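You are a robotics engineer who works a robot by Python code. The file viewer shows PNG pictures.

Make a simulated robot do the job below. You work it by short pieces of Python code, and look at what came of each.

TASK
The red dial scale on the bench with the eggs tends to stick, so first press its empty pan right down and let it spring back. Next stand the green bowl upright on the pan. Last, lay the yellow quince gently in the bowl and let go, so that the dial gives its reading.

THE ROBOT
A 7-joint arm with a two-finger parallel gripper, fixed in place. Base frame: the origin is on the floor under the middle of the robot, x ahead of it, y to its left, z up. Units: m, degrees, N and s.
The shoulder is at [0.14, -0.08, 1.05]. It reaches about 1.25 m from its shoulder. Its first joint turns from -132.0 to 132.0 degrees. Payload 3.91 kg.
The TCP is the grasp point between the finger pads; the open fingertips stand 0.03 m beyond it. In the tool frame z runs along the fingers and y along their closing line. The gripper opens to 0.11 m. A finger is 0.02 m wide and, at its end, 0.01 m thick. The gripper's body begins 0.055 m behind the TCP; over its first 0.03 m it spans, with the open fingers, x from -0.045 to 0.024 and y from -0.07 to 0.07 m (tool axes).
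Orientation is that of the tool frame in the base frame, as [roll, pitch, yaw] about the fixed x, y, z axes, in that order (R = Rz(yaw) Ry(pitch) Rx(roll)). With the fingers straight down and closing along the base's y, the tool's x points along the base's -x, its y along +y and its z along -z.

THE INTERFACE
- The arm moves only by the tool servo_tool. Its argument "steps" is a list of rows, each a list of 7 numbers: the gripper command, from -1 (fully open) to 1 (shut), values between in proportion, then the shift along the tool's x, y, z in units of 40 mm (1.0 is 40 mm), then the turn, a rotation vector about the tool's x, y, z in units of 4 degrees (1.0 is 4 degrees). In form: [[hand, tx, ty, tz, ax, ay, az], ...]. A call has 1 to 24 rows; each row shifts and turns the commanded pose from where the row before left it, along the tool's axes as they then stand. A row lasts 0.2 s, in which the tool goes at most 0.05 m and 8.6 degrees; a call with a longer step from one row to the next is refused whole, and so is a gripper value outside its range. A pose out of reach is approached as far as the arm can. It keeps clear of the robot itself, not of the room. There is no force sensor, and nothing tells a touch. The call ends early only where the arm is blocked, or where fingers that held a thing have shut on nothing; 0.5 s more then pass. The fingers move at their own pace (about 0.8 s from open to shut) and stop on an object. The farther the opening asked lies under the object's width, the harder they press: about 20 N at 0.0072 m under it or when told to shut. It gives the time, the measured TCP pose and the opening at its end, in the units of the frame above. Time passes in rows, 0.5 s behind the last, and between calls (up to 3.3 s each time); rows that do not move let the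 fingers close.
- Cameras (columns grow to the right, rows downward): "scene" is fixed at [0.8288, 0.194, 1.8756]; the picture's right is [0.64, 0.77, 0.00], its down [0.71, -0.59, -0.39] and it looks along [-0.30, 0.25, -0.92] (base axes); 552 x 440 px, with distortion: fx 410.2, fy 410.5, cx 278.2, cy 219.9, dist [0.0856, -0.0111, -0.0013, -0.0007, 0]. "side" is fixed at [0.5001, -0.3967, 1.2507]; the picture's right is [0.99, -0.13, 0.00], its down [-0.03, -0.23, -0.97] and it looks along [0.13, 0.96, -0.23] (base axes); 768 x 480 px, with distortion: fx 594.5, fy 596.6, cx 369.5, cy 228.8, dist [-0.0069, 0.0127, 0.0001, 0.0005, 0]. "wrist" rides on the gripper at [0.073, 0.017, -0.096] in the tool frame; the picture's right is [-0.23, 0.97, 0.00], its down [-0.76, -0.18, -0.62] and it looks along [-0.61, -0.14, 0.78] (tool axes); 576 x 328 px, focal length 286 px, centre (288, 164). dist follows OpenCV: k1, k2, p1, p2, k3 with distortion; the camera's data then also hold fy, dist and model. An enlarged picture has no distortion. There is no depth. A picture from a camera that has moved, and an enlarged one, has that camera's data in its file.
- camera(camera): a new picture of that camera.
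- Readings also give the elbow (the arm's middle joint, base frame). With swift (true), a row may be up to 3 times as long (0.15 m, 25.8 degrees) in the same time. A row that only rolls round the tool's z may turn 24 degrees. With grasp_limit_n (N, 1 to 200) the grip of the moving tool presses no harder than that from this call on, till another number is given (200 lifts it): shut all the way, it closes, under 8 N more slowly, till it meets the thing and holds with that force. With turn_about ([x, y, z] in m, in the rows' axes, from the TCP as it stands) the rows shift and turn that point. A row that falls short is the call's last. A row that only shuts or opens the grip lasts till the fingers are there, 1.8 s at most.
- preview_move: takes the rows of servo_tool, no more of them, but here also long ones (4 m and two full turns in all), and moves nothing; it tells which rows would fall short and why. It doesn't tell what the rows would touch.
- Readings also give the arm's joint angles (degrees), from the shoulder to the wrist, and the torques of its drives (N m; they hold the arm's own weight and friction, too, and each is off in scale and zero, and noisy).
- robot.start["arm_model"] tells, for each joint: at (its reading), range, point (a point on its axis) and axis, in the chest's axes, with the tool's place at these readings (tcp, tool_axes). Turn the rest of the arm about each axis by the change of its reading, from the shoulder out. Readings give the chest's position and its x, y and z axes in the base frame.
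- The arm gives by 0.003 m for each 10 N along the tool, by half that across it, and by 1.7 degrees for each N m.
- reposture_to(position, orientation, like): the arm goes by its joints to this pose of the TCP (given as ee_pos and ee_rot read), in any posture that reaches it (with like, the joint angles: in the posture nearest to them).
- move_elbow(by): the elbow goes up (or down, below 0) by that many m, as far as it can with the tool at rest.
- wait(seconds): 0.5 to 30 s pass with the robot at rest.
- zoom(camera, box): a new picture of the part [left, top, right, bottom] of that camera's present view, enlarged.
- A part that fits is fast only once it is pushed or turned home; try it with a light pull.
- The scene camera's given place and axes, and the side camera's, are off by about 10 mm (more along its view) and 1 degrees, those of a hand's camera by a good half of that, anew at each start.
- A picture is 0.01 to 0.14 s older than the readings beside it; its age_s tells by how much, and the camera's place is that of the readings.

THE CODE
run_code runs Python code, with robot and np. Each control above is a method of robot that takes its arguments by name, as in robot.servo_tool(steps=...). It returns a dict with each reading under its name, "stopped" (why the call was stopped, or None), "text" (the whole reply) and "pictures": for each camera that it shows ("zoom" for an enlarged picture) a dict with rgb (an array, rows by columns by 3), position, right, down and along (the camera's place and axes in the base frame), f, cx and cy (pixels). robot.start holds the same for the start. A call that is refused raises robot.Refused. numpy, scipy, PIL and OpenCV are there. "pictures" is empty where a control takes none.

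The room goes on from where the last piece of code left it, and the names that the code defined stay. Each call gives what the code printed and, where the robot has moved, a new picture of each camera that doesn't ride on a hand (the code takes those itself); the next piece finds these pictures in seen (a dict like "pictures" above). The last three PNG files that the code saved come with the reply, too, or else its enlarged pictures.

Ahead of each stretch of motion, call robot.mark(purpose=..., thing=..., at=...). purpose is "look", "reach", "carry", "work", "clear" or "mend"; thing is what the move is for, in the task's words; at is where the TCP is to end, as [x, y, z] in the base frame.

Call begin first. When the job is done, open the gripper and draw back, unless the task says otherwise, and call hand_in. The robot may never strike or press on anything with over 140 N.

Request:
begin()

```text
The code runs in /workdir/runs/start0.
time_s: 0.0
ee_pos: [0.301, 0.5319, 1.255]
ee_rot: [179.9, 0.1, 180.0]
finger_gap: 0.1101
joint angles: [-75.1, 10.7, 0.2, 97.5, 0.0, 71.8, 75.4]
joint torques: [-1.72, -38.97, -0.43, -16.45, -0.04, 0.05, 0.28]
elbow: [0.1767, 0.061, 1.5736]
chest position: [0.1392, -0.0001, 1.0496]
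chest axes: [[1.0, -0.0004, 0.0], [0.0004, 1.0, 0.0], [0.0, 0.0, 1.0]]
at 0 s; pictures: scene, side
```

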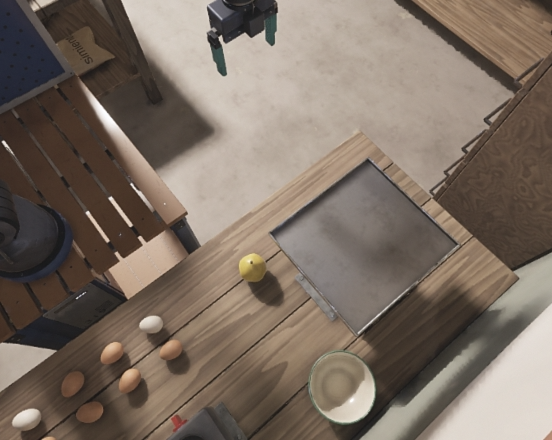

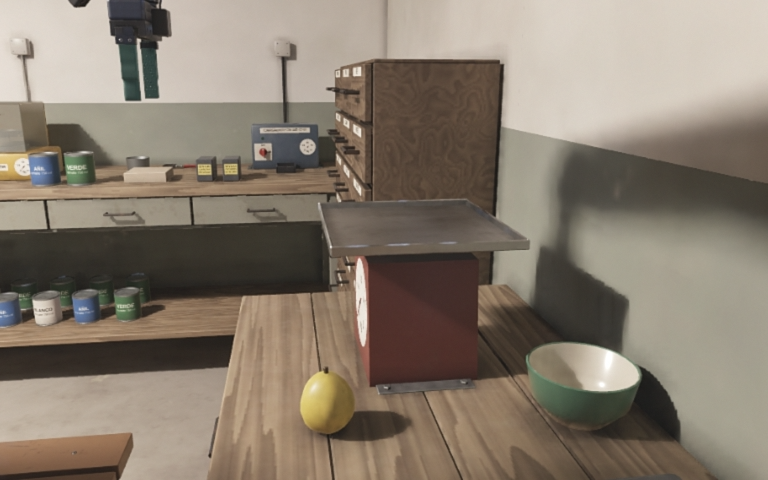

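```python
s=robot.start
for k,v in s.items():
    if k!='pictures': print(k, v)
for k,p in s['pictures'].items():
    print(k,{a:(b if a!='rgb' else b.shape) for a,b in p.items()})
from PIL import Image
z=robot.zoom(camera='side',box=[280,180,560,440])
print(z['text'])
z1=z['pictures']['zoom']
z2=robot.zoom(camera='side',box=[500,320,680,450])['pictures']['zoom']
z3=robot.zoom(camera='scene',box=[220,140,480,440])['pictures']['zoom']
for n,z in zip('abc',(z1,z2,z3)):
    Image.fromarray(z['rgb']).save(n+'.png'); print({a:(b if a!='rgb' else b.shape) for a,b in z.items()})
```

```text
stopped None
text time_s: 0.0
ee_pos: [0.301, 0.5319, 1.255]
ee_rot: [179.9, 0.1, 180.0]
finger_gap: 0.1101
joint angles: [-75.1, 10.7, 0.2, 97.5, 0.0, 71.8, 75.4]
joint torques: [-1.72, -38.97, -0.43, -16.45, -0.04, 0.05, 0.28]
elbow: [0.1767, 0.061, 1.5736]
chest position: [0.1392, -0.0001, 1.0496]
chest axes: [[1.0, -0.0004, 0.0], [0.0004, 1.0, 0.0], [0.0, 0.0, 1.0]]
time_s 0.0
ee_pos [0.301, 0.5319, 1.255]
ee_rot [179.9, 0.1, 180.0]
finger_gap 0.1101
joint angles [-75.1, 10.7, 0.2, 97.5, 0.0, 71.8, 75.4]
joint torques [-1.72, -38.97, -0.43, -16.45, -0.04, 0.05, 0.28]
elbow [0.1767, 0.061, 1.5736]
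chest position [0.1392, -0.0001, 1.0496]
chest axes [[1.0, -0.0004, 0.0], [0.0004, 1.0, 0.0], [0.0, 0.0, 1.0]]
arm_model {'at': [-75.1, 10.7, 0.25, 97.46, -0.05, 71.83, 75.38], 'range': [[-129.0, 129.0], [-84.0, 118.0], [-147.0, 147.0], [2.0, 147.0], [-164.0, 164.0], [-115.0, 115.0], [-172.0, 172.0]], 'point': [[0.0, -0.08, -0.1698], [0.0, -0.08, 0.0002], [0.0077, -0.0509, 0.1596], [0.0368, 0.0594, 0.5233], [0.0787, 0.2197, 0.5158], [0.1603, 0.5317, 0.41], [0.1603, 0.5317, 0.34]], 'axis': [[0.0, 0.0, -1.0], [-0.9664, 0.2571, 0.0], [0.0477, 0.1795, 0.9826], [-0.9675, 0.253, 0.0008], [0.2402, 0.9193, -0.3117], [-0.9675, 0.2527, 0.0], [0.0001, 0.0001, -1.0]], 'slides': [False, False, False, False, False, False, False], 'tcp': [0.1603, 0.5318, 0.205], 'tool_axes': [[-1.0, 0.0004, -0.0001], [0.0004, 1.0, 0.0001], [0.0001, 0.0001, -1.0]]}
scene {'position': array([0.8288, 0.194 , 1.8756]), 'right': array([0.6366, 0.7712, 0.    ]), 'down': array([ 0.7113, -0.5872, -0.3863]), 'along': array([-0.2979,  0.2459, -0.9224]), 'f': 410.2, 'cx': 278.2, 'cy': 219.9, 'fy': 410.5, 'dist': array([ 0.0856, -0.0111, -0.0013, -0.0007,  0.    ]), 'model': 'radial', 'age_s': 0.035, 'rgb': (440, 552, 3)}
wrist {'position': array([0.2272, 0.5498, 1.3513]), 'right': array([2.294e-01, 9.734e-01, 2.000e-04]), 'down': array([ 0.7616, -0.1797,  0.6226]), 'along': array([ 0.606 , -0.1426, -0.7826]), 'f': 285.7, 'cx': 288.0, 'cy': 164.0, 'age_s': 0.017, 'rgb': (328, 576, 3)}
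side {'position': array([ 0.5001, -0.3967,  1.2507]), 'right': array([ 0.9914, -0.1308,  0.    ]), 'down': array([-0.0305, -0.2313, -0.9724]), 'along': array([ 0.1272,  0.9641, -0.2333]), 'f': 594.5, 'cx': 369.5, 'cy': 228.8, 'fy': 596.6, 'dist': array([-0.0069,  0.0127,  0.0001,  0.0005,  0.    ]), 'model': 'radial', 'age_s': 0.022, 'rgb': (480, 768, 3)}
1.85 times; it has an f, cx and cy of its own
{'position': array([ 0.5001, -0.3967,  1.2507]), 'right': array([ 0.9914, -0.1308,  0.    ]), 'down': array([-0.0305, -0.2313, -0.9724]), 'along': array([ 0.1272,  0.9641, -0.2333]), 'f': 1100.6, 'cx': 290.5, 'cy': 90.0, 'age_s': 0.022, 'rgb': (480, 768, 3)}
{'position': array([ 0.5001, -0.3967,  1.2507]), 'right': array([ 0.9914, -0.1308,  0.    ]), 'down': array([-0.0305, -0.2313, -0.9724]), 'along': array([ 0.1272,  0.9641, -0.2333]), 'f': 2200.6, 'cx': -432.4, 'cy': -336.4, 'age_s': 0.022, 'rgb': (480, 768, 3)}
{'position': array([0.8288, 0.194 , 1.8756]), 'right': array([0.6366, 0.7712, 0.    ]), 'down': array([ 0.7113, -0.5872, -0.3863]), 'along': array([-0.2979,  0.2459, -0.9224]), 'f': 617.0, 'cx': 170.7, 'cy': 119.2, 'age_s': 0.035, 'rgb': (443, 552, 3)}
at 0 s; pictures: a.png, b.png, c.png
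```

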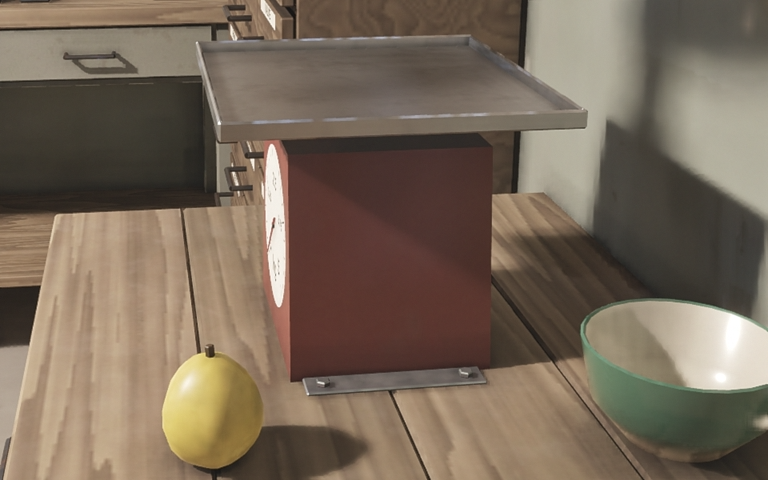

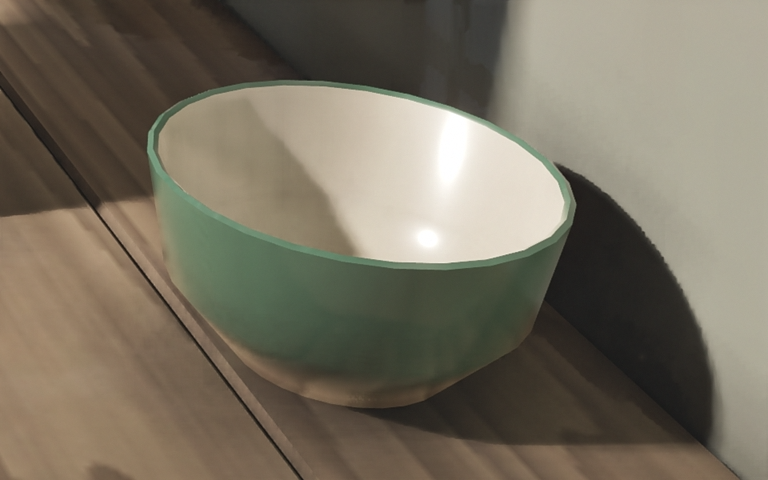

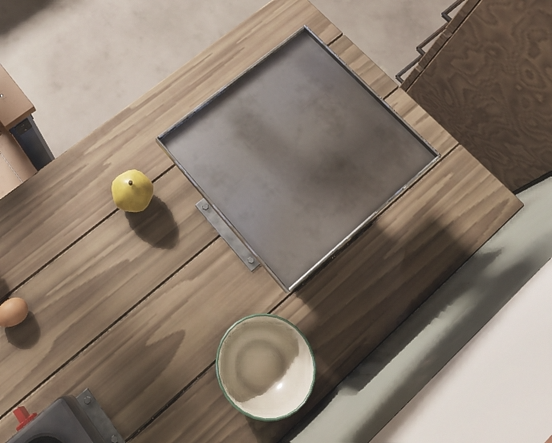

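```python
import cv2
def save(p,n,sc=1):
    im=Image.fromarray(p['rgb'])
    if sc!=1: im=im.resize((int(im.width*sc),int(im.height*sc)),Image.LANCZOS)
    im.save(n)
w0=robot.camera(camera='wrist')['pictures']['wrist']
save(w0,'a.png',2)
Z={}
def zm(cam,box,key=None):
    p=robot.zoom(camera=cam,box=box)['pictures']['zoom']
    if key: Z[key]=p
    return p
save(zm('scene',[130,360,270,440]),'b.png',1.5)
save(zm('scene',[260,150,470,345],'sc_pan'),'c.png',2)
```

```text
at 0 s; pictures: a.png, b.png, c.png
```

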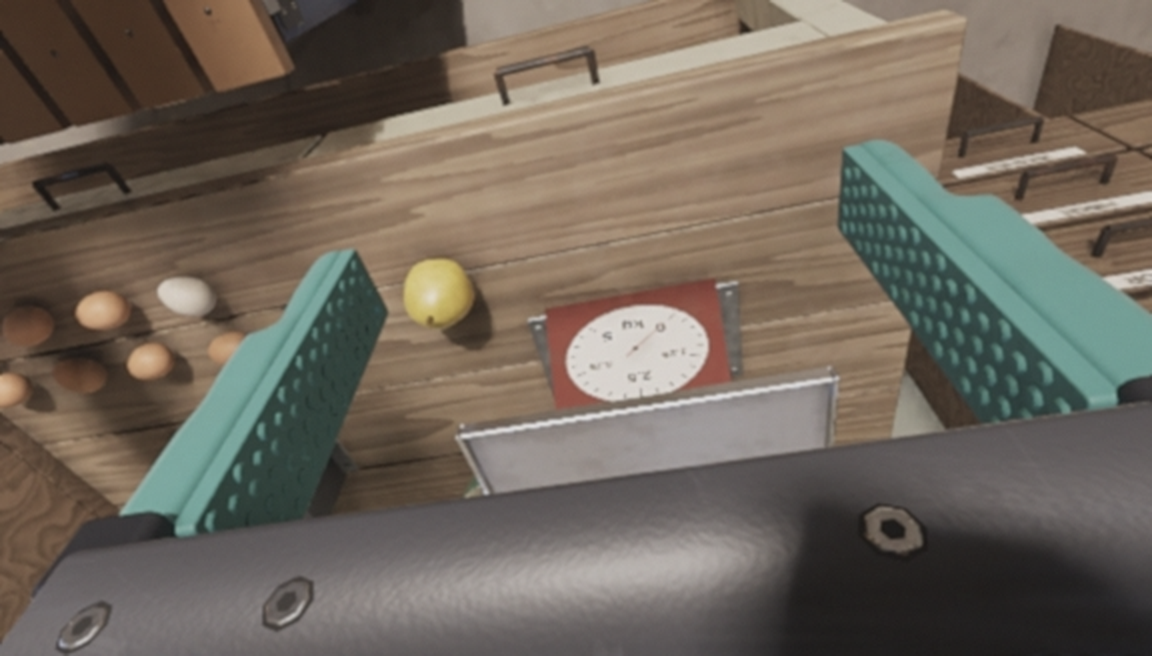

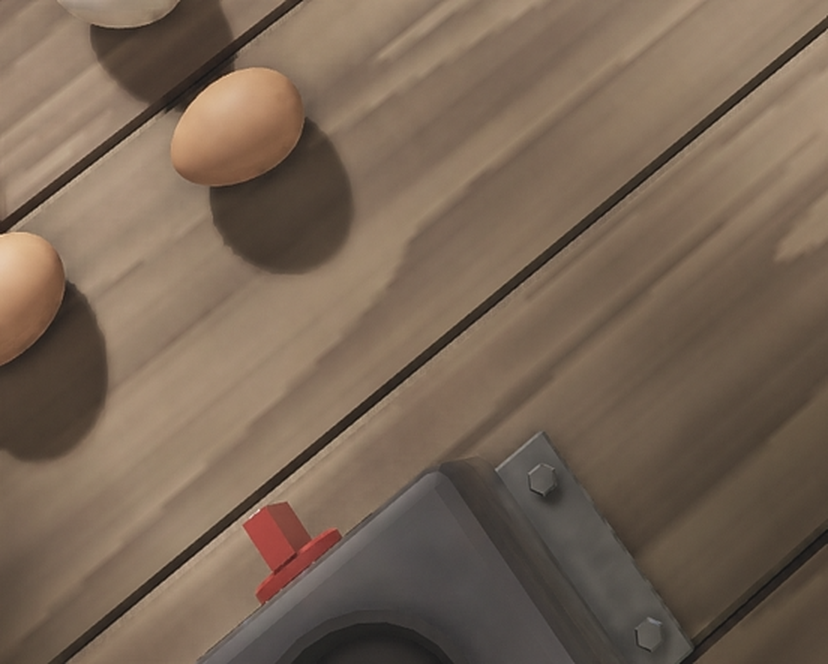

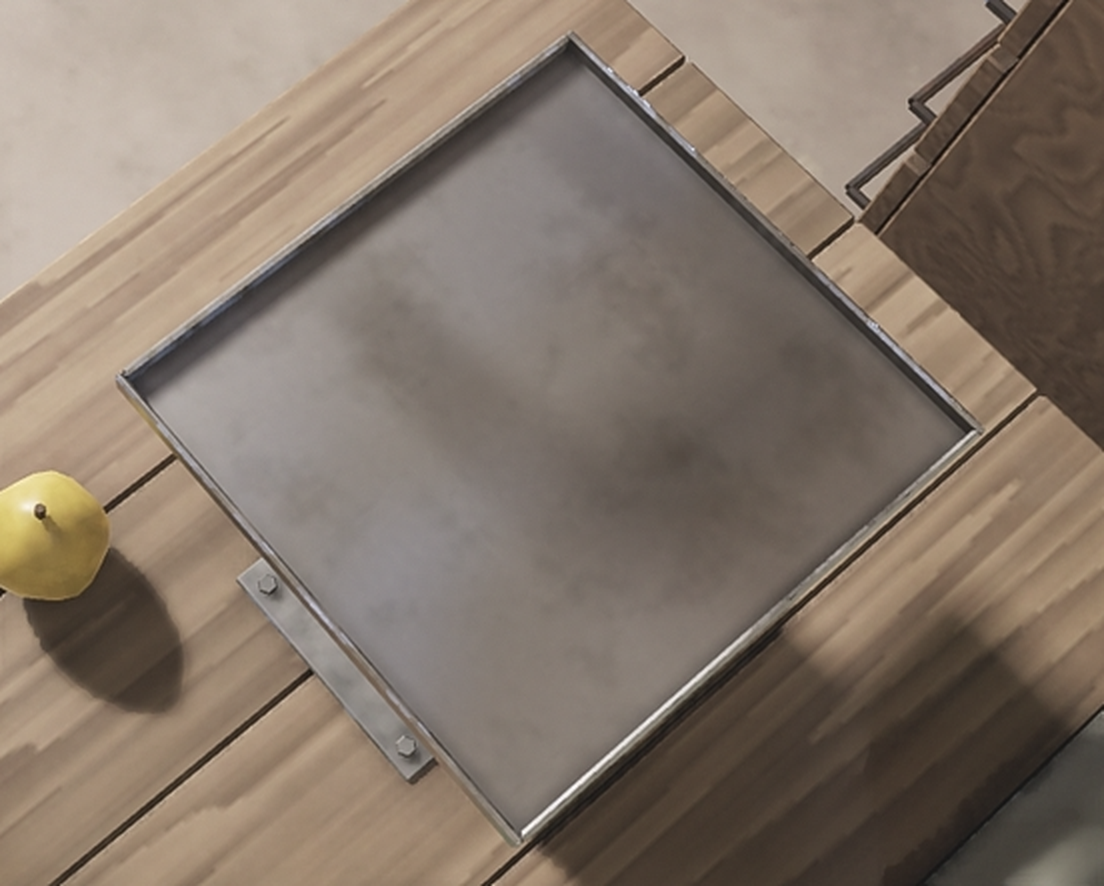

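```python
save(zm('side',[310,170,540,300],'si_pan'),'a.png',2)
save(zm('side',[290,340,490,450],'si_q'),'b.png',2)
save(zm('wrist',[190,110,430,250],'w0'),'c.png',2)
for k,p in Z.items(): print(k,p['f'],p['cx'],p['cy'],p['rgb'].shape)
```

```text
sc_pan 937.5 81.2 159.1 (443, 552, 3)
si_pan 1984.7 198.6 219.3 (480, 768, 3)
si_q 2282.1 305.3 -396.3 (480, 768, 3)
w0 669.4 236.5 126.5 (328, 576, 3)
at 0 s; pictures: a.png, b.png, c.png
```

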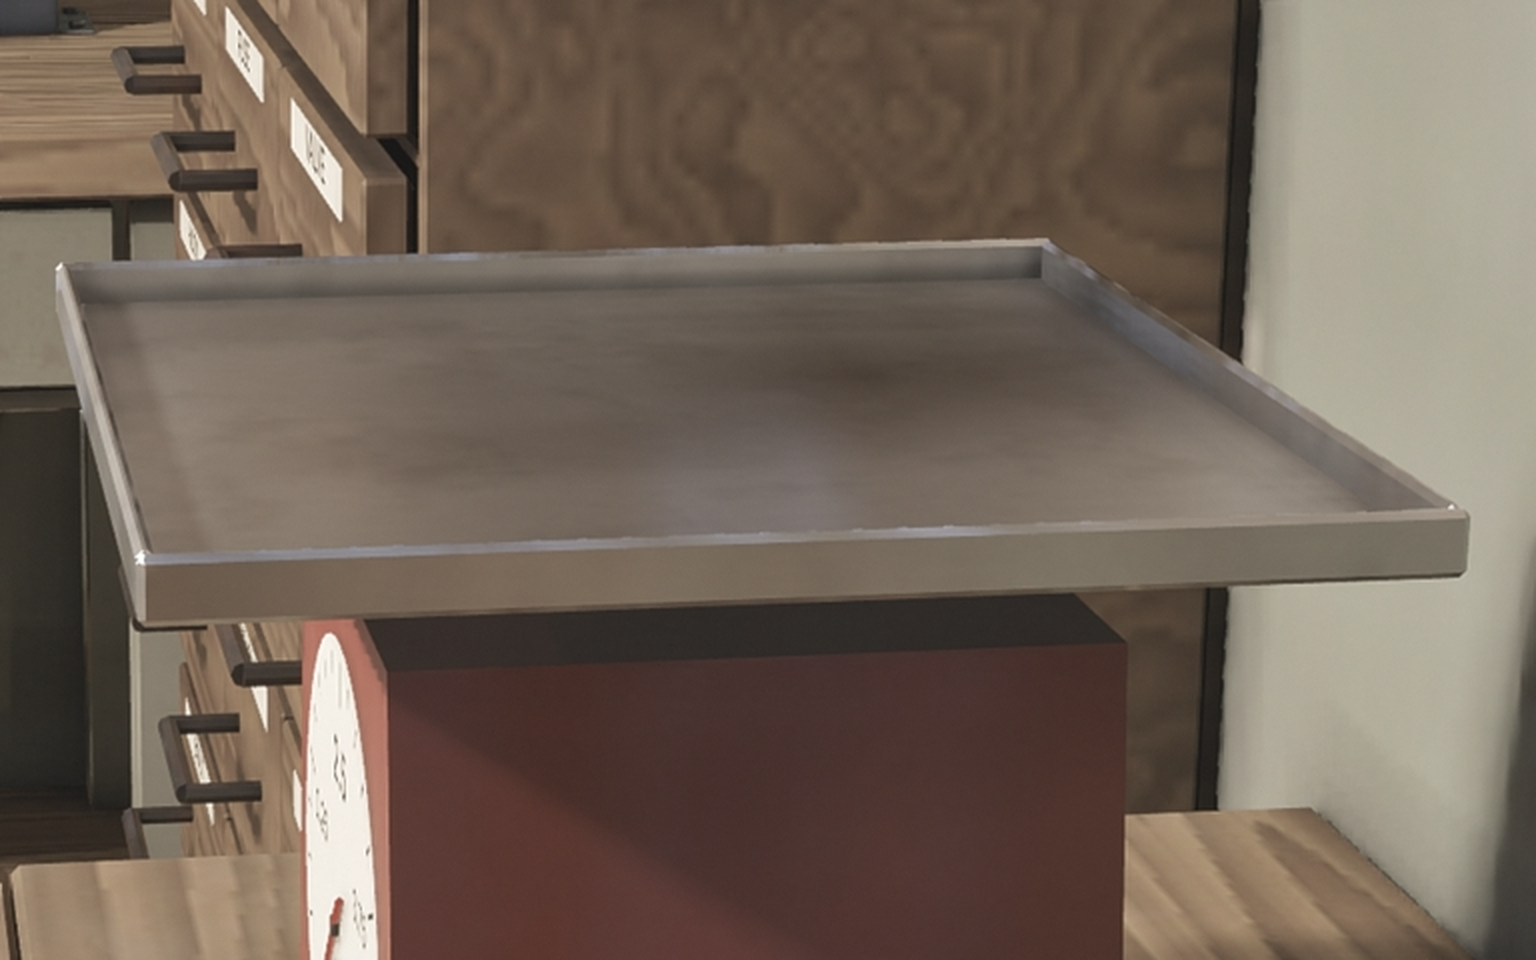

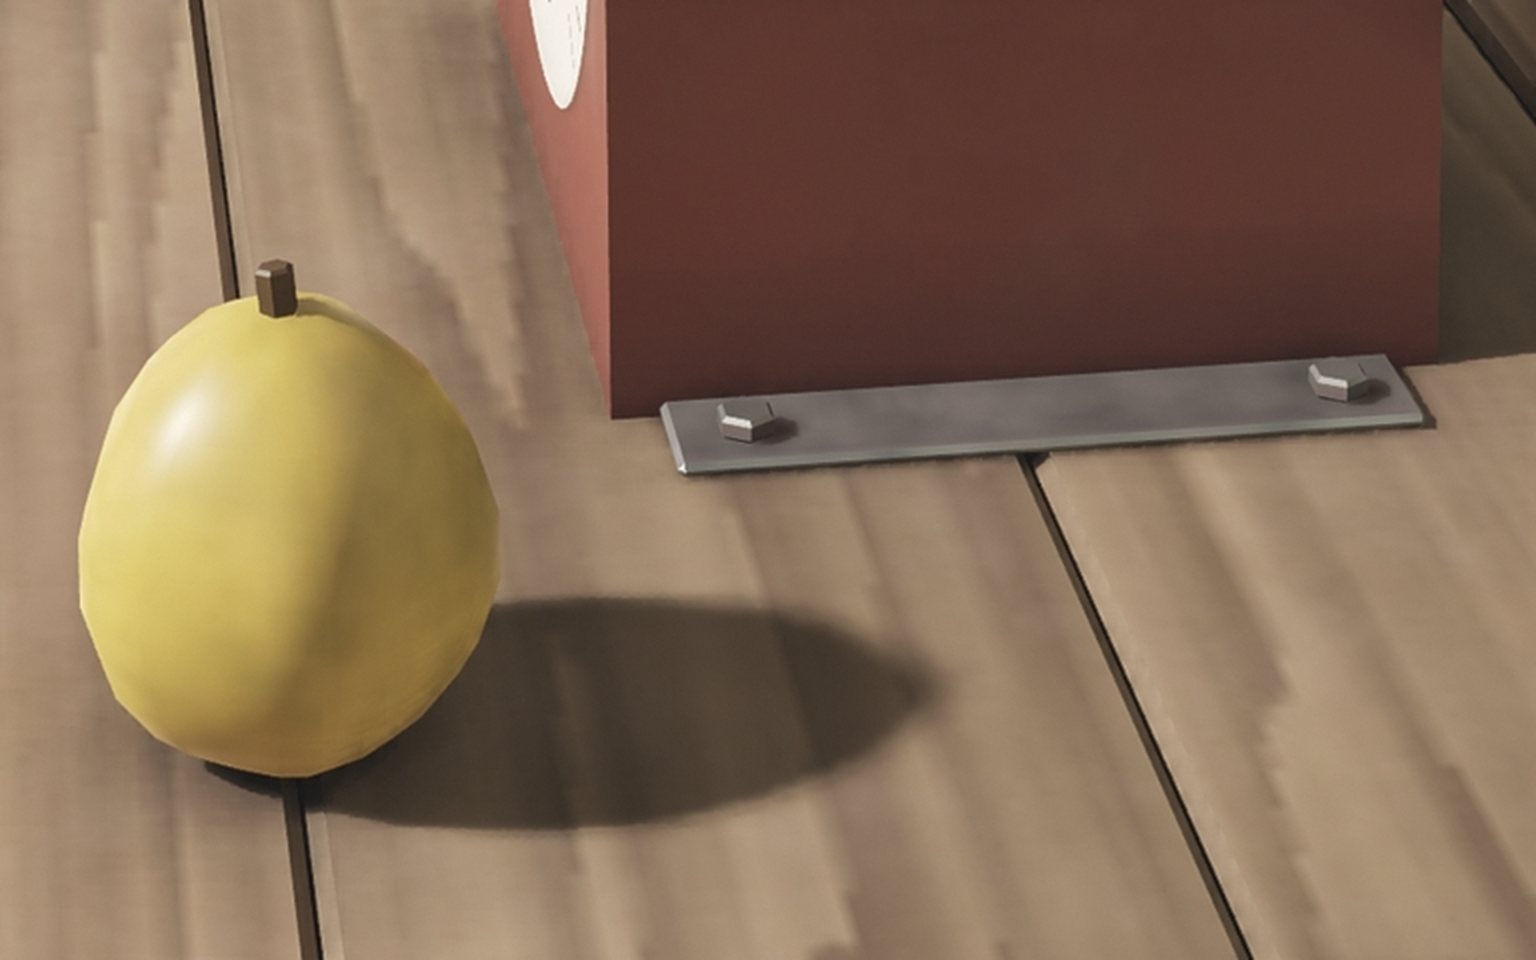

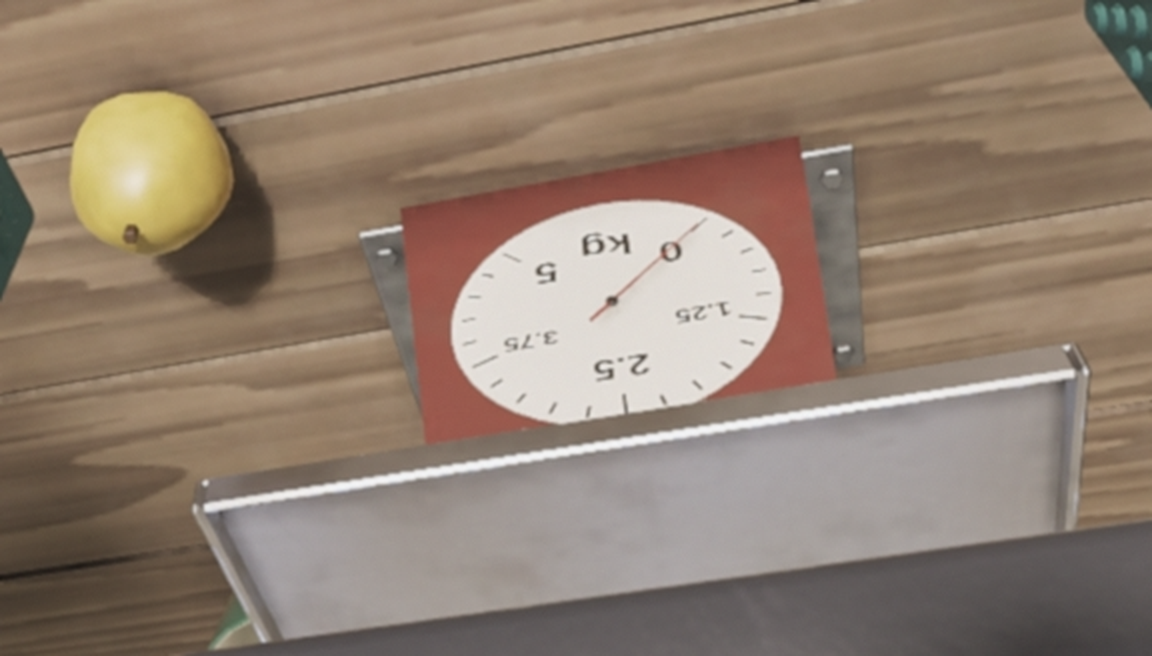

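```python
save(zm('side',[80,20,200,110],'si_f'),'a.png',1.5)
save(zm('scene',[195,0,295,85],'sc_f'),'b.png',2)
save(zm('scene',[295,340,395,435],'sc_b'),'c.png',2)
for k,p in Z.items(): print(k,p['f'],p['cx'],p['cy'],p['rgb'].shape)
```

```text
sc_pan 937.5 81.2 159.1 (443, 552, 3)
si_pan 1984.7 198.6 219.3 (480, 768, 3)
si_q 2282.1 305.3 -396.3 (480, 768, 3)
w0 669.4 236.5 126.5 (328, 576, 3)
si_f 3173.1 1610.6 1112.2 (480, 768, 3)
sc_f 2230.5 453.6 1165.8 (443, 552, 3)
sc_b 1972.8 -41.4 -570.6 (443, 552, 3)
at 0 s; pictures: a.png, b.png, c.png
```

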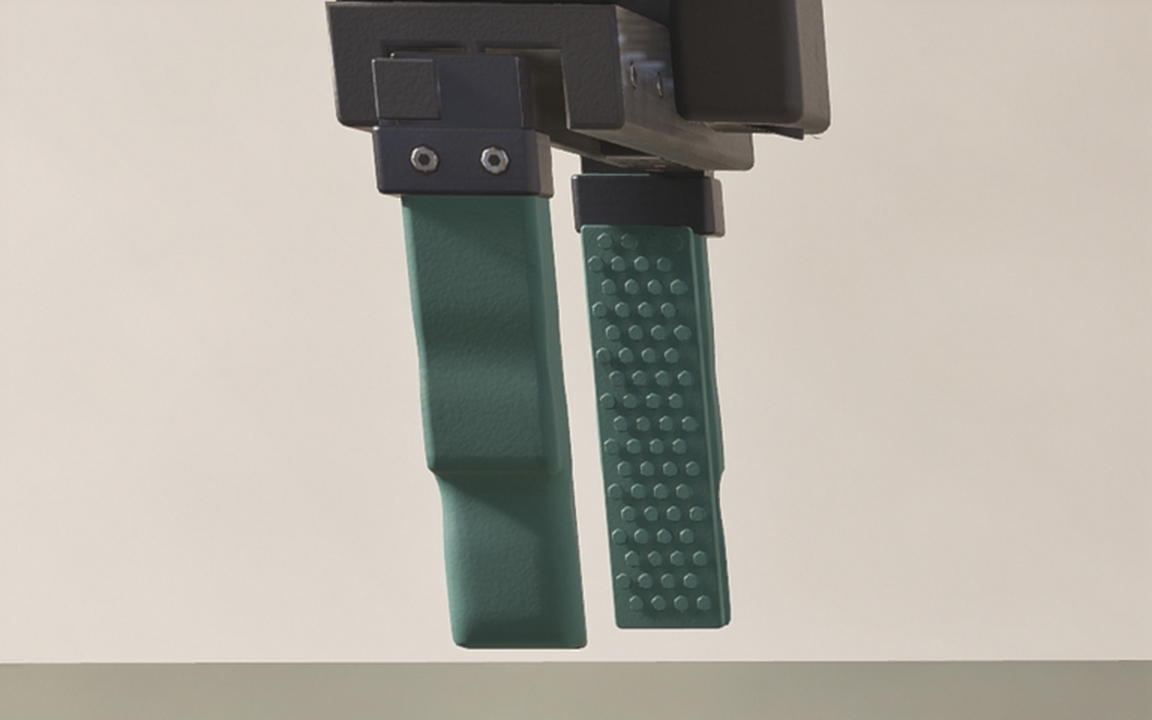

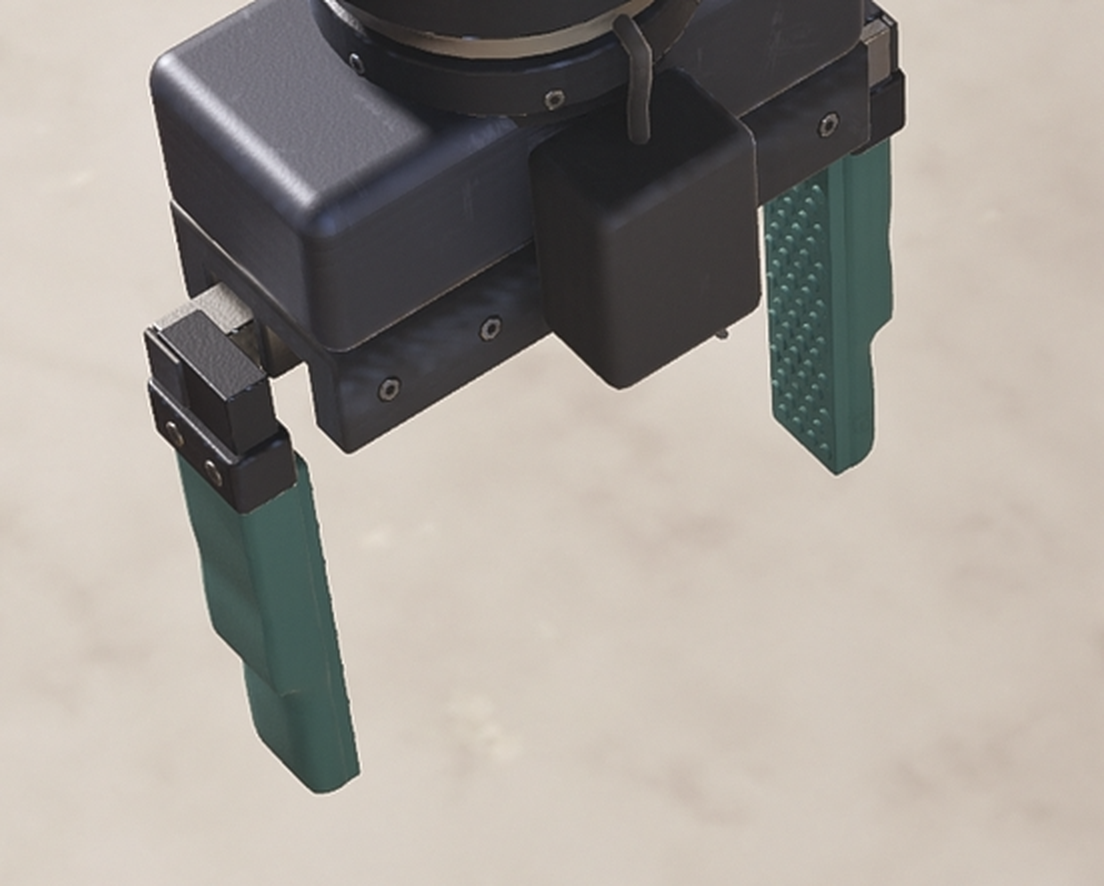

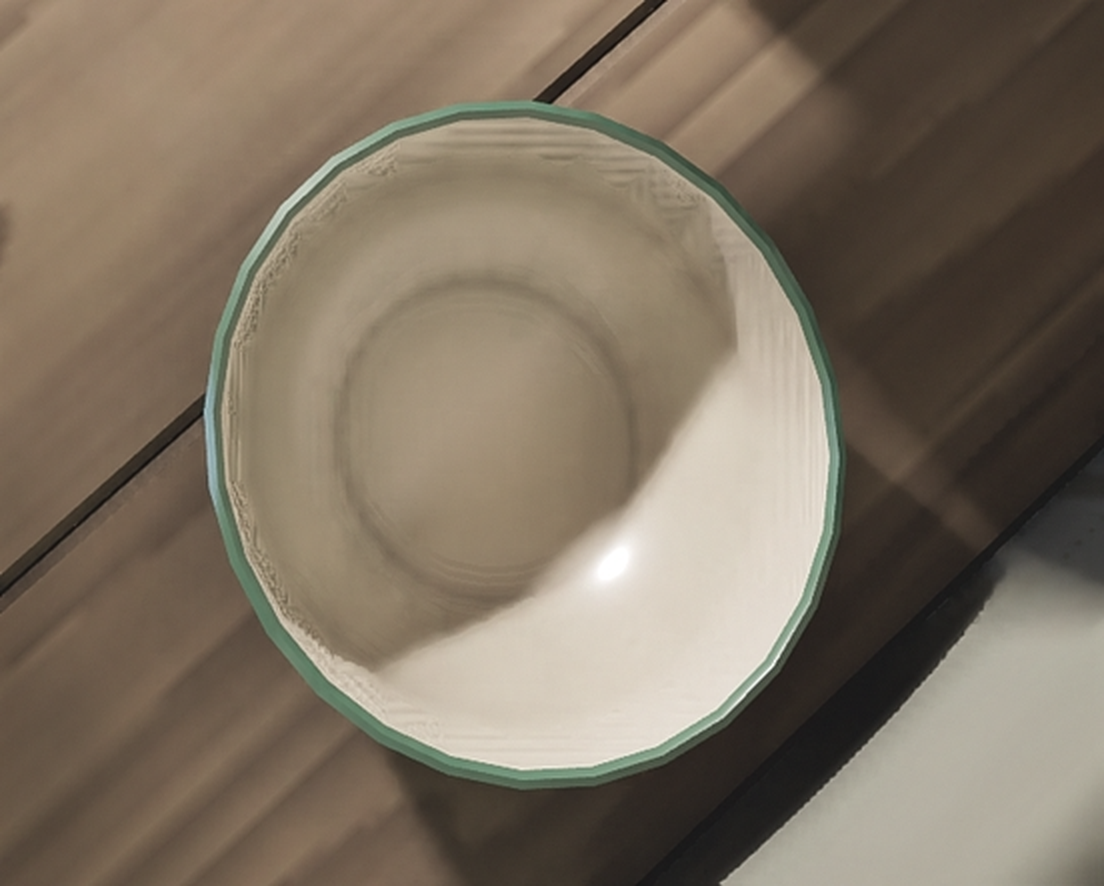

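```python
save(zm('wrist',[140,110,230,170],'w_l'),'a.png',1.5)
save(zm('wrist',[390,0,510,125],'w_r'),'b.png',2)
save(zm('side',[225,270,345,320],'si_c'),'c.png',1)
Z['si_b']=z2
```

```text
at 0 s; pictures: a.png, b.png, c.png
```

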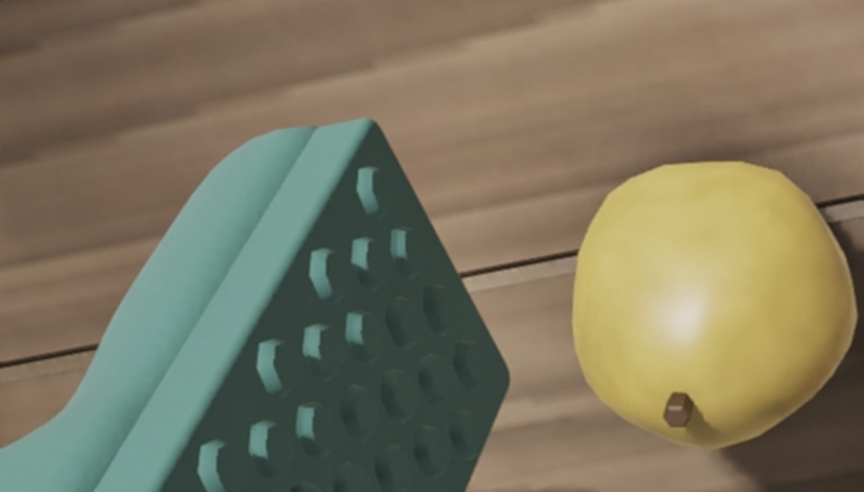

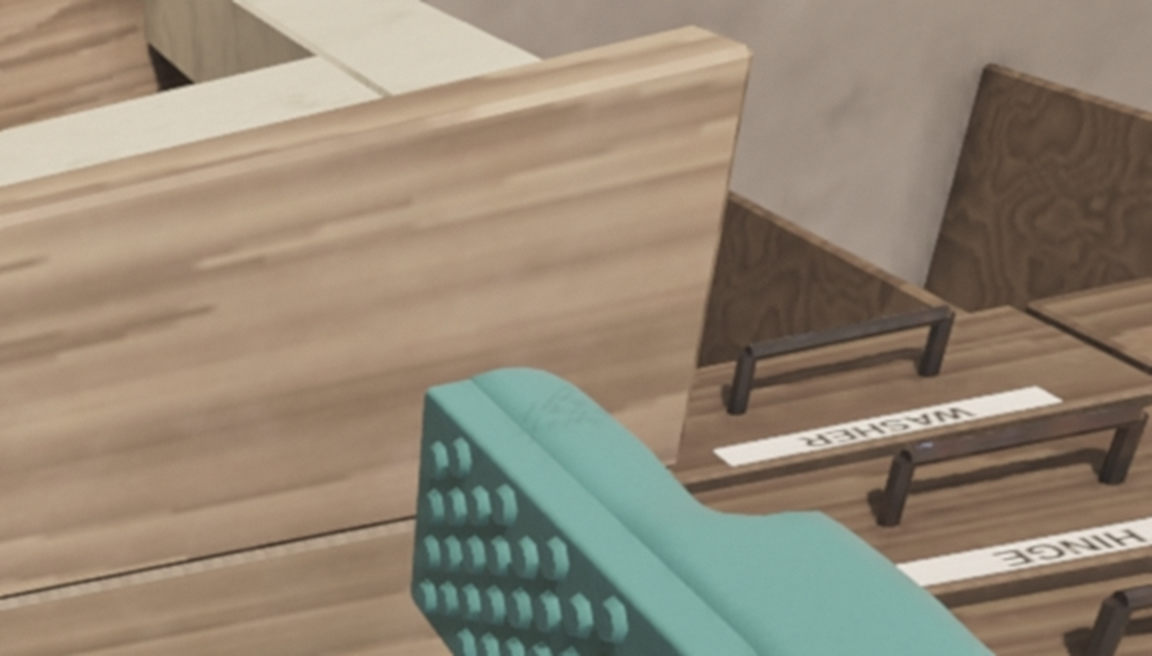

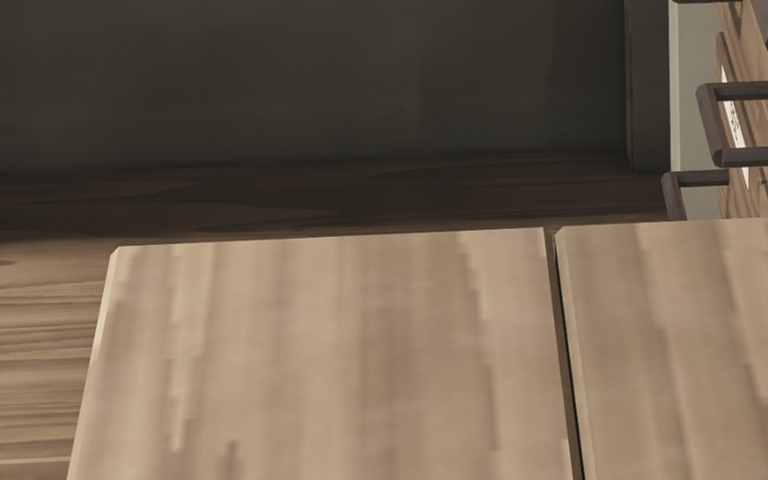

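```python
save(zm('scene',[320,110,410,180],'sc_c'),'a.png',1)
save(zm('scene',[215,235,295,305],'sc_q'),'b.png',2)
```

```text
at 0 s; pictures: a.png, b.png
```

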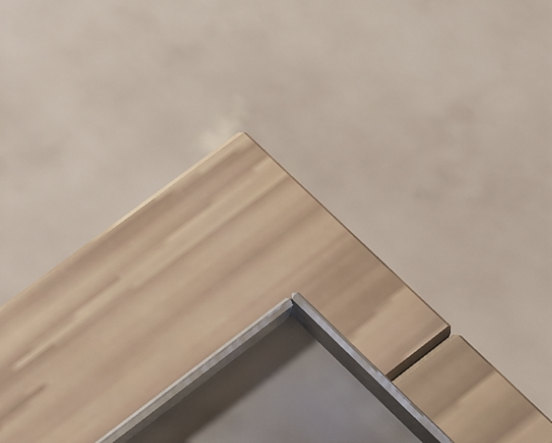

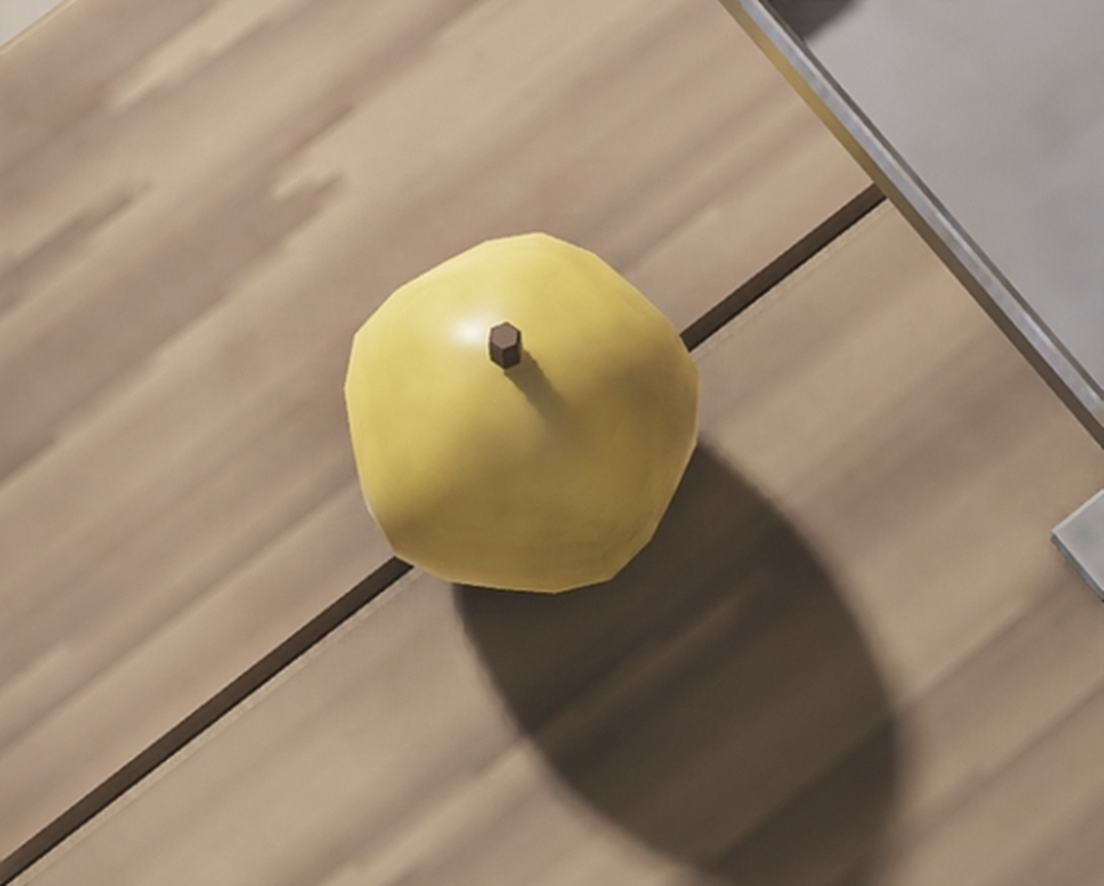

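```python
from scipy.spatial.transform import Rotation as Ro, Slerp
from scipy.optimize import least_squares
def Rm(rpy): return Ro.from_euler('xyz',rpy,degrees=True).as_matrix()
T0=(np.array(s['ee_pos']),Rm(s['ee_rot']))
POSE={k:T0 for k in Z}
def camof(k): return 'wrist' if k[0]=='w' else ('scene' if k[:2]=='sc' else 'side')
CI={'scene':0,'side':1,'wrist':2}
def cam(k,E):
    p=Z[k]; e=E[CI[camof(k)]]
    R=np.array([p['right'],p['down'],p['along']]).T
    return p['position']+R@e[:3], R@Ro.from_rotvec(e[3:]).as_matrix(), p
def proj(k,X,E):
    c,R,p=cam(k,E); v=(np.asarray(X)-c)@R
    return np.stack([p['cx']+p['f']*v[...,0]/v[...,2],p['cy']+p['f']*v[...,1]/v[...,2]],-1)
def ray(k,uv,E):
    c,R,p=cam(k,E); d=R@np.array([(uv[0]-p['cx'])/p['f'],(uv[1]-p['cy'])/p['f'],1]); return c,d/np.linalg.norm(d)
def onz(k,uv,z,E,ax=2):
    c,d=ray(k,uv,E); return c+d*(z-c[ax])/d[ax]
OBS={'P1':[('si_pan',140,556,2),('sc_pan',118,377,2),('w0',196,510,2)],
'P2':[('si_pan',58,264,2),('sc_pan',571,33,2),('w0',1088,371,2)],
'P3':[('si_pan',1048,239,2),('sc_pan',984,431,2)],
'P4':[('si_pan',1468,511,2),('sc_pan',519,847,2)],
'B1':[('si_q',746,412,2),('sc_pan',267,584,2),('w0',387,258,2)],
'B2':[('si_q',1338,373,2),('sc_pan',406,746,2)],
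'stem':[('si_q',274,266,2),('sc_q',505,335,2),('w_l',677,417,1.5)],
'C1':[('si_c',118,247,1),('sc_c',245,133,1),('w_r',750,54,2)],
'C2':[('si_c',543,228,1),('sc_c',449,325,1),('w_r',679,462,2)],
'S1':[('si_q',611,418,2),('w0',401,208,2)],
}
FOBS=[('si_f',617,628,1.5,(1,1,.11)),('si_f',723,628,1.5,(-1,1,.11)),('si_f',587,647,1.5,(-1,-1,.11)),
('sc_f',774,418,2,(1,1,.11)),('sc_f',836,476,2,(-1,1,.11)),('sc_f',360,775,2,(-1,-1,.11)),
('w_l',374,117,1.5,(1,-1,.11)),('w_l',512,378,1.5,(-1,-1,.11)),('w_r',426,389,2,(1,1,.11)),('w_r',411,596,2,(-1,1,.11))]
def BA(verbose=True):
    names=list(OBS)
    def res(x):
        E=x[:18].reshape(3,6); g=x[18:21]; P=dict(zip(names,x[21:].reshape(-1,3))); r=[]
        for n in names:
            for k,u,v,sc in OBS[n]:
                sg=0.002 if k[0]=='w' else 0.0008
                r+=list((proj(k,P[n],E)-np.array([u,v])/sc)/Z[k]['f']/sg)
        for k,u,v,sc,(a,b,gap) in FOBS:
            p,R=POSE[k]; X=p+R@np.array([a*(0.0105+g[0]),b*(gap/2+g[1]),0.03+g[2]])
            sg=0.004 if k[0]=='w' else 0.0008
            r+=list((proj(k,X,E)-np.array([u,v])/sc)/Z[k]['f']/sg)
        for n in ('P2','P3','P4'): r.append((P[n][2]-P['P1'][2])/0.0005)
        r.append((P['B1'][2]-P['B2'][2])/.0005); r.append((P['C1'][2]-P['C2'][2])/.0005); r.append((P['C1'][2]-P['S1'][2])/.001)
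        sig=np.array([[.007,.007,.012,.012,.012,.012]]*2+[[.004,.004,.006,.007,.007,.007]])
        r+=list((E/sig).ravel()); r+=list(g/np.array([.001,.0007,.001]))
        return np.array(r)
    x0=np.r_[np.zeros(21),np.tile([.6,.4,1.],len(names))]
    o=least_squares(res,x0); x=o.x
    sd=np.sqrt(np.diag(np.linalg.inv(o.jac.T@o.jac)))
    E=x[:18].reshape(3,6);P=dict(zip(names,x[21:].reshape(-1,3)))
    if verbose:
        print('cost',o.cost,len(o.fun),np.abs(o.fun).max(),np.abs(o.fun).argmax()); print(E.round(4),x[18:21].round(4))
        for n,q in zip(names,sd[21:].reshape(-1,3)): print(n,P[n].round(4),q.round(4))
    return E,P
np.set_printoptions(suppress=True,linewidth=150)
E,P=BA()
for a,b in (('P1','P2'),('P2','P3'),('P3','P4'),('P4','P1')): print(np.linalg.norm(P[a]-P[b]))
pc=sum(P[k] for k in('P1','P2','P3','P4'))/4; print(pc)
```

```text
cost 8.93906395806709 99 1.947083076500535 92
[[-0.0025 -0.0043  0.0053 -0.0076 -0.0114 -0.0021]
 [ 0.005  -0.0015  0.0008 -0.0077  0.0087  0.0011]
 [-0.0052  0.002   0.0117 -0.0004  0.006  -0.0051]] [-0.0009  0.0008 -0.0001]
P1 [0.5616 0.3707 1.0372] [0.002  0.0017 0.002 ]
P2 [0.5622 0.6674 1.0372] [0.0021 0.0017 0.002 ]
P3 [0.8403 0.6668 1.0372] [0.004  0.0025 0.002 ]
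P4 [0.8403 0.3691 1.0371] [0.004  0.0023 0.002 ]
B1 [0.6452 0.4054 0.8062] [0.0028 0.0023 0.0035]
B2 [0.7654 0.4055 0.8062] [0.0036 0.0025 0.0036]
stem [0.548  0.3211 0.8873] [0.0022 0.0023 0.0029]
C1 [0.4046 0.8463 0.7998] [0.0018 0.0035 0.0036]
C2 [0.5478 0.8464 0.7998] [0.0024 0.0036 0.0036]
S1 [0.6205 0.4186 0.7998] [0.0027 0.0024 0.0036]
0.2967026533755737
0.2781067331529818
0.2976704267160132
0.2786403615724731
[0.70108859 0.51853641 1.03717831]
at 0 s; pictures: none, as the robot has not moved
```

```python
def h(*a): return np.array(a)/2
print('floor',onz('si_pan',h(1042,277),P['P3'][1]-.004,E,1), onz('si_pan',h(84,303),P['P3'][1]-.004,E,1))
print('under',onz('si_pan',h(1466,577),P['P4'][1],E,1),onz('si_pan',h(146,626),P['P1'][1],E,1))
print('body top',onz('si_pan',h(388,671),P['S1'][1],E,1),onz('si_pan',h(1127,643),P['S1'][1],E,1))
print('body bot',onz('si_q',h(1437,361),.7998,E))
print('bench far corner',onz('si_pan',h(1310,808),.7998,E))
# bowl
sc_pts=np.array([(525,100),(455,104),(390,124),(330,157),(280,205),(241,264),(216,334),(204,410),(210,490),(230,565),(268,637),(318,695),(380,743),(448,775),(523,789),(596,785),(665,765),(728,724),(779,671),(817,606),(839,532),(845,455),(836,378),(811,305),(773,240),(722,184),(662,142),(596,113)])/2
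si_pts=np.array([(148,150),(150,130),(162,113),(184,98),(214,88),(251,82),(296,80),(343,83),(392,91),(440,103),(485,119),(523,139),(554,162),(571,184),(576,207),(569,229),(549,247),(514,260),(469,267),(416,269),(360,264),(303,254),(251,238),(208,217),(174,195),(155,172)])
def rb(x):
    r=[np.linalg.norm(onz('sc_b',q,x[2],E)[:2]-x[:2])-x[3] for q in sc_pts]
    r+=[np.linalg.norm(onz('si_b',q,x[2],E)[:2]-x[:2])-x[3] for q in si_pts]
    return np.array(r)
o=least_squares(rb,[.87,.27,.87,.08]); print('bowl',o.x,np.abs(o.fun).max(),o.fun.std()); BW=o.x
# outer profile from silhouette
sil=[(152,185),(160,235),(167,272),(178,292),(215,332),(250,368),(290,392),(330,403),(375,408),(420,402),(450,384),(490,362),(520,345),(531,332),(545,295),(560,255),(572,222)]
for z in np.arange(.80,BW[2]+.001,.005):
    print(round(z,3), round(min(np.linalg.norm(onz('si_b',q,z,E)[:2]-BW[:2]) for q in sil),4))
for q in [(338,440),(636,440),(485,278),(490,597)]:
    X=onz('sc_b',h(*q),.806,E); print(X,np.linalg.norm(X[:2]-BW[:2]))
qs=[(540,233),(483,241),(400,285),(355,334),(345,390),(352,450),(368,510),(394,556),(450,583),(555,593),(610,581),(648,543),(695,445),(700,380),(680,333),(640,290),(590,251)]
Q=np.array([onz('sc_q',h(*q),.836,E) for q in qs]); print(Q.round(4))
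for a in range(0,180,15):
    d=np.array([np.cos(np.radians(a)),np.sin(np.radians(a))]); t=Q[:,:2]@d; print(a,round(t.max()-t.min(),4),round((t.max()+t.min())/2,4))
for q in [(79,570),(499,540),(310,293),(290,778),(117,700),(115,410),(428,392),(440,705)]: print(q,onz('si_q',h(*q),.322,E,1))
```

```text
floor [0.83779529 0.66281975 1.02736183] [0.56847502 0.66281975 1.02759144]
under [0.84060244 0.36914936 1.02255719] [0.56229747 0.37073719 1.02265017]
body top [0.61818457 0.41861236 0.99603966] [0.78408273 0.41861236 0.99551223]
body bot [0.79054708 0.41854896 0.7998    ]
bench far corner [0.99755085 0.84305857 0.7998    ]
bowl [0.89945108 0.30444634 0.87397824 0.0753738 ] 0.0013623339439739895 0.00045284756794988963
0.8 0.0412
0.805 0.0451
0.81 0.0495
0.815 0.0545
0.82 0.0584
0.825 0.0627
0.83 0.0664
0.835 0.0674
0.84 0.068
0.845 0.0699
0.85 0.0722
0.855 0.0717
0.86 0.0721
0.865 0.0739
0.87 0.0746
[0.87615534 0.27492996 0.806     ] 0.03760197293471424
[0.92327104 0.33273409 0.806     ] 0.03698089963589423
[0.87108714 0.32922217 0.806     ] 0.03766104669583327
[0.92685875 0.28013795 0.806     ] 0.036634384542963826
[[0.5205 0.3471 0.836 ]
 [0.5144 0.3368 0.836 ]
 [0.511  0.3177 0.836 ]
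 [0.5135 0.3041 0.836 ]
 [0.5217 0.2953 0.836 ]
 [0.5328 0.2887 0.836 ]
 [0.5449 0.2836 0.836 ]
 [0.5558 0.2819 0.836 ]
 [0.5675 0.2873 0.836 ]
 [0.5826 0.3025 0.836 ]
 [0.5877 0.3127 0.836 ]
 [0.5864 0.3235 0.836 ]
 [0.5765 0.3437 0.836 ]
 [0.5664 0.3531 0.836 ]
 [0.5559 0.3561 0.836 ]
 [0.5434 0.3555 0.836 ]
 [0.5302 0.3527 0.836 ]]
0 0.0767 0.5494
15 0.0755 0.6124
30 0.0744 0.6339
45 0.073 0.6142
60 0.0726 0.5527
75 0.0729 0.4514
90 0.0742 0.319
105 0.075 0.166
120 0.0753 0.0027
135 0.0755 -0.1604
150 0.0763 -0.3152
165 0.0771 -0.4482
(79, 570) [0.51352445 0.322      0.83137281]
(499, 540) [0.58693815 0.322      0.83127039]
(310, 293) [0.55441509 0.322      0.88114   ]
(290, 778) [0.54947874 0.322      0.78746949]
(117, 700) [0.51944829 0.322      0.80554652]
(115, 410) [0.52049876 0.322      0.86147865]
(428, 392) [0.5746543 0.322     0.8608487]
(440, 705) [0.57625979 0.322      0.79964942]
at 0 s; pictures: none, as the robot has not moved
```

```python
from scipy.interpolate import BSpline
RD=np.diag([-1.,1,-1])
def Rz(a): return Ro.from_euler('z',a,degrees=True).as_matrix()
cur=[T0[0].copy(),T0[1].copy()]
def curve(pts,n,ease=True):
    pts=np.array(pts,float); k=min(3,len(pts)-1)
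    t=np.r_[np.zeros(k),np.linspace(0,1,len(pts)-k+1),np.ones(k)]
    c=BSpline(t,pts,k)(np.linspace(0,1,600))
    L=np.r_[0,np.cumsum(np.linalg.norm(np.diff(c,axis=0),axis=1))]
    m=(np.arange(n)+.5)/n
    v=np.sin(np.pi/2*np.minimum(1,np.minimum(m/.25,(1-m)/.35))) if ease else np.ones(n)
    u=np.cumsum(v)/v.sum()
    return np.stack([np.interp(u*L[-1],L,c[:,i]) for i in range(3)],1),np.clip(u,0,1)
def plan(pts,R1,n,g,rspan=(0,1),ease=True):
    ps,u=curve([cur[0]]+list(pts),n,ease)
    w=np.clip((u-rspan[0])/(rspan[1]-rspan[0]),0,1)
    Rs=Slerp([0,1],Ro.from_matrix([cur[1],R1]))(w).as_matrix()
    gs=[g(x) if callable(g) else g for x in u]
    rows=[];p,R=cur
    for q,S,gg in zip(ps,Rs,gs):
        rows.append([float(gg)]+[float(x) for x in R.T@(q-p)/.04]+[float(x) for x in Ro.from_matrix(R.T@S).as_rotvec(degrees=True)/4]); p,R=q,S
    return rows,ps,Rs
LOG=[]
def show(r):
    LOG.append(r); print({k:r[k] for k in ('stopped','time_s','ee_pos','ee_rot','finger_gap','joint angles','joint torques','elbow')})
def go(pts,R1,n,g,rspan=(0,1),ease=True,**kw):
    global last
    rows,ps,Rs=plan(pts,R1,n,g,rspan,ease)
    r=robot.servo_tool(steps=rows,**kw); cur[0],cur[1]=ps[-1],Rs[-1]; last=r; show(r)
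    print('cmd',cur[0].round(4),'err',(np.array(r['ee_pos'])-cur[0]).round(4),Ro.from_matrix(Rm(r['ee_rot'])@cur[1].T).as_rotvec(degrees=True).round(2))
    return r
def G(gap): return 1-2*gap/.11
def zk(c,box,key):
    p=zm(c,box,key); POSE[key]=(np.array(last['ee_pos']),Rm(last['ee_rot'])); return p
zm('side',[330,230,430,350],'si_d0')
tgt=[.702,.5185,1.072]
pts=[[.55,.524,1.24],[.702,.5185,1.17],tgt]
rows,ps,Rs=plan(pts,RD,14,1)
print(np.linalg.norm(np.array(rows)[:,1:4],axis=1).max()*.04, robot.preview_move(steps=rows)['text'])
robot.mark(purpose='reach',thing='empty pan of the red dial scale',at=tgt)
r=go(pts,RD,14,1)
save(zk('side',[340,150,500,260],'si_f1'),'a.png',1.5)
save(zk('scene',[315,185,415,275],'sc_f1'),'b.png',2)
save(robot.camera(camera='wrist')['pictures']['wrist'],'c.png',2)
```

```text
0.0431605147882845 every row is in reach
{'stopped': None, 'time_s': 3.3, 'ee_pos': [0.7027, 0.5168, 1.0706], 'ee_rot': [179.9, 0.0, 180.0], 'finger_gap': 0.0, 'joint angles': [-50.8, 36.3, -6.1, 80.5, 4.1, 63.5, 43.9], 'joint torques': [-2.15, -64.29, -1.67, -14.73, -0.17, -0.13, 0.19], 'elbow': [0.3703, 0.1912, 1.4599]}
cmd [0.702  0.5185 1.072 ] err [ 0.0007 -0.0017 -0.0014] [ 0.1 -0.  -0. ]
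at 3 s; pictures: scene, side, a.png, b.png, c.png
```

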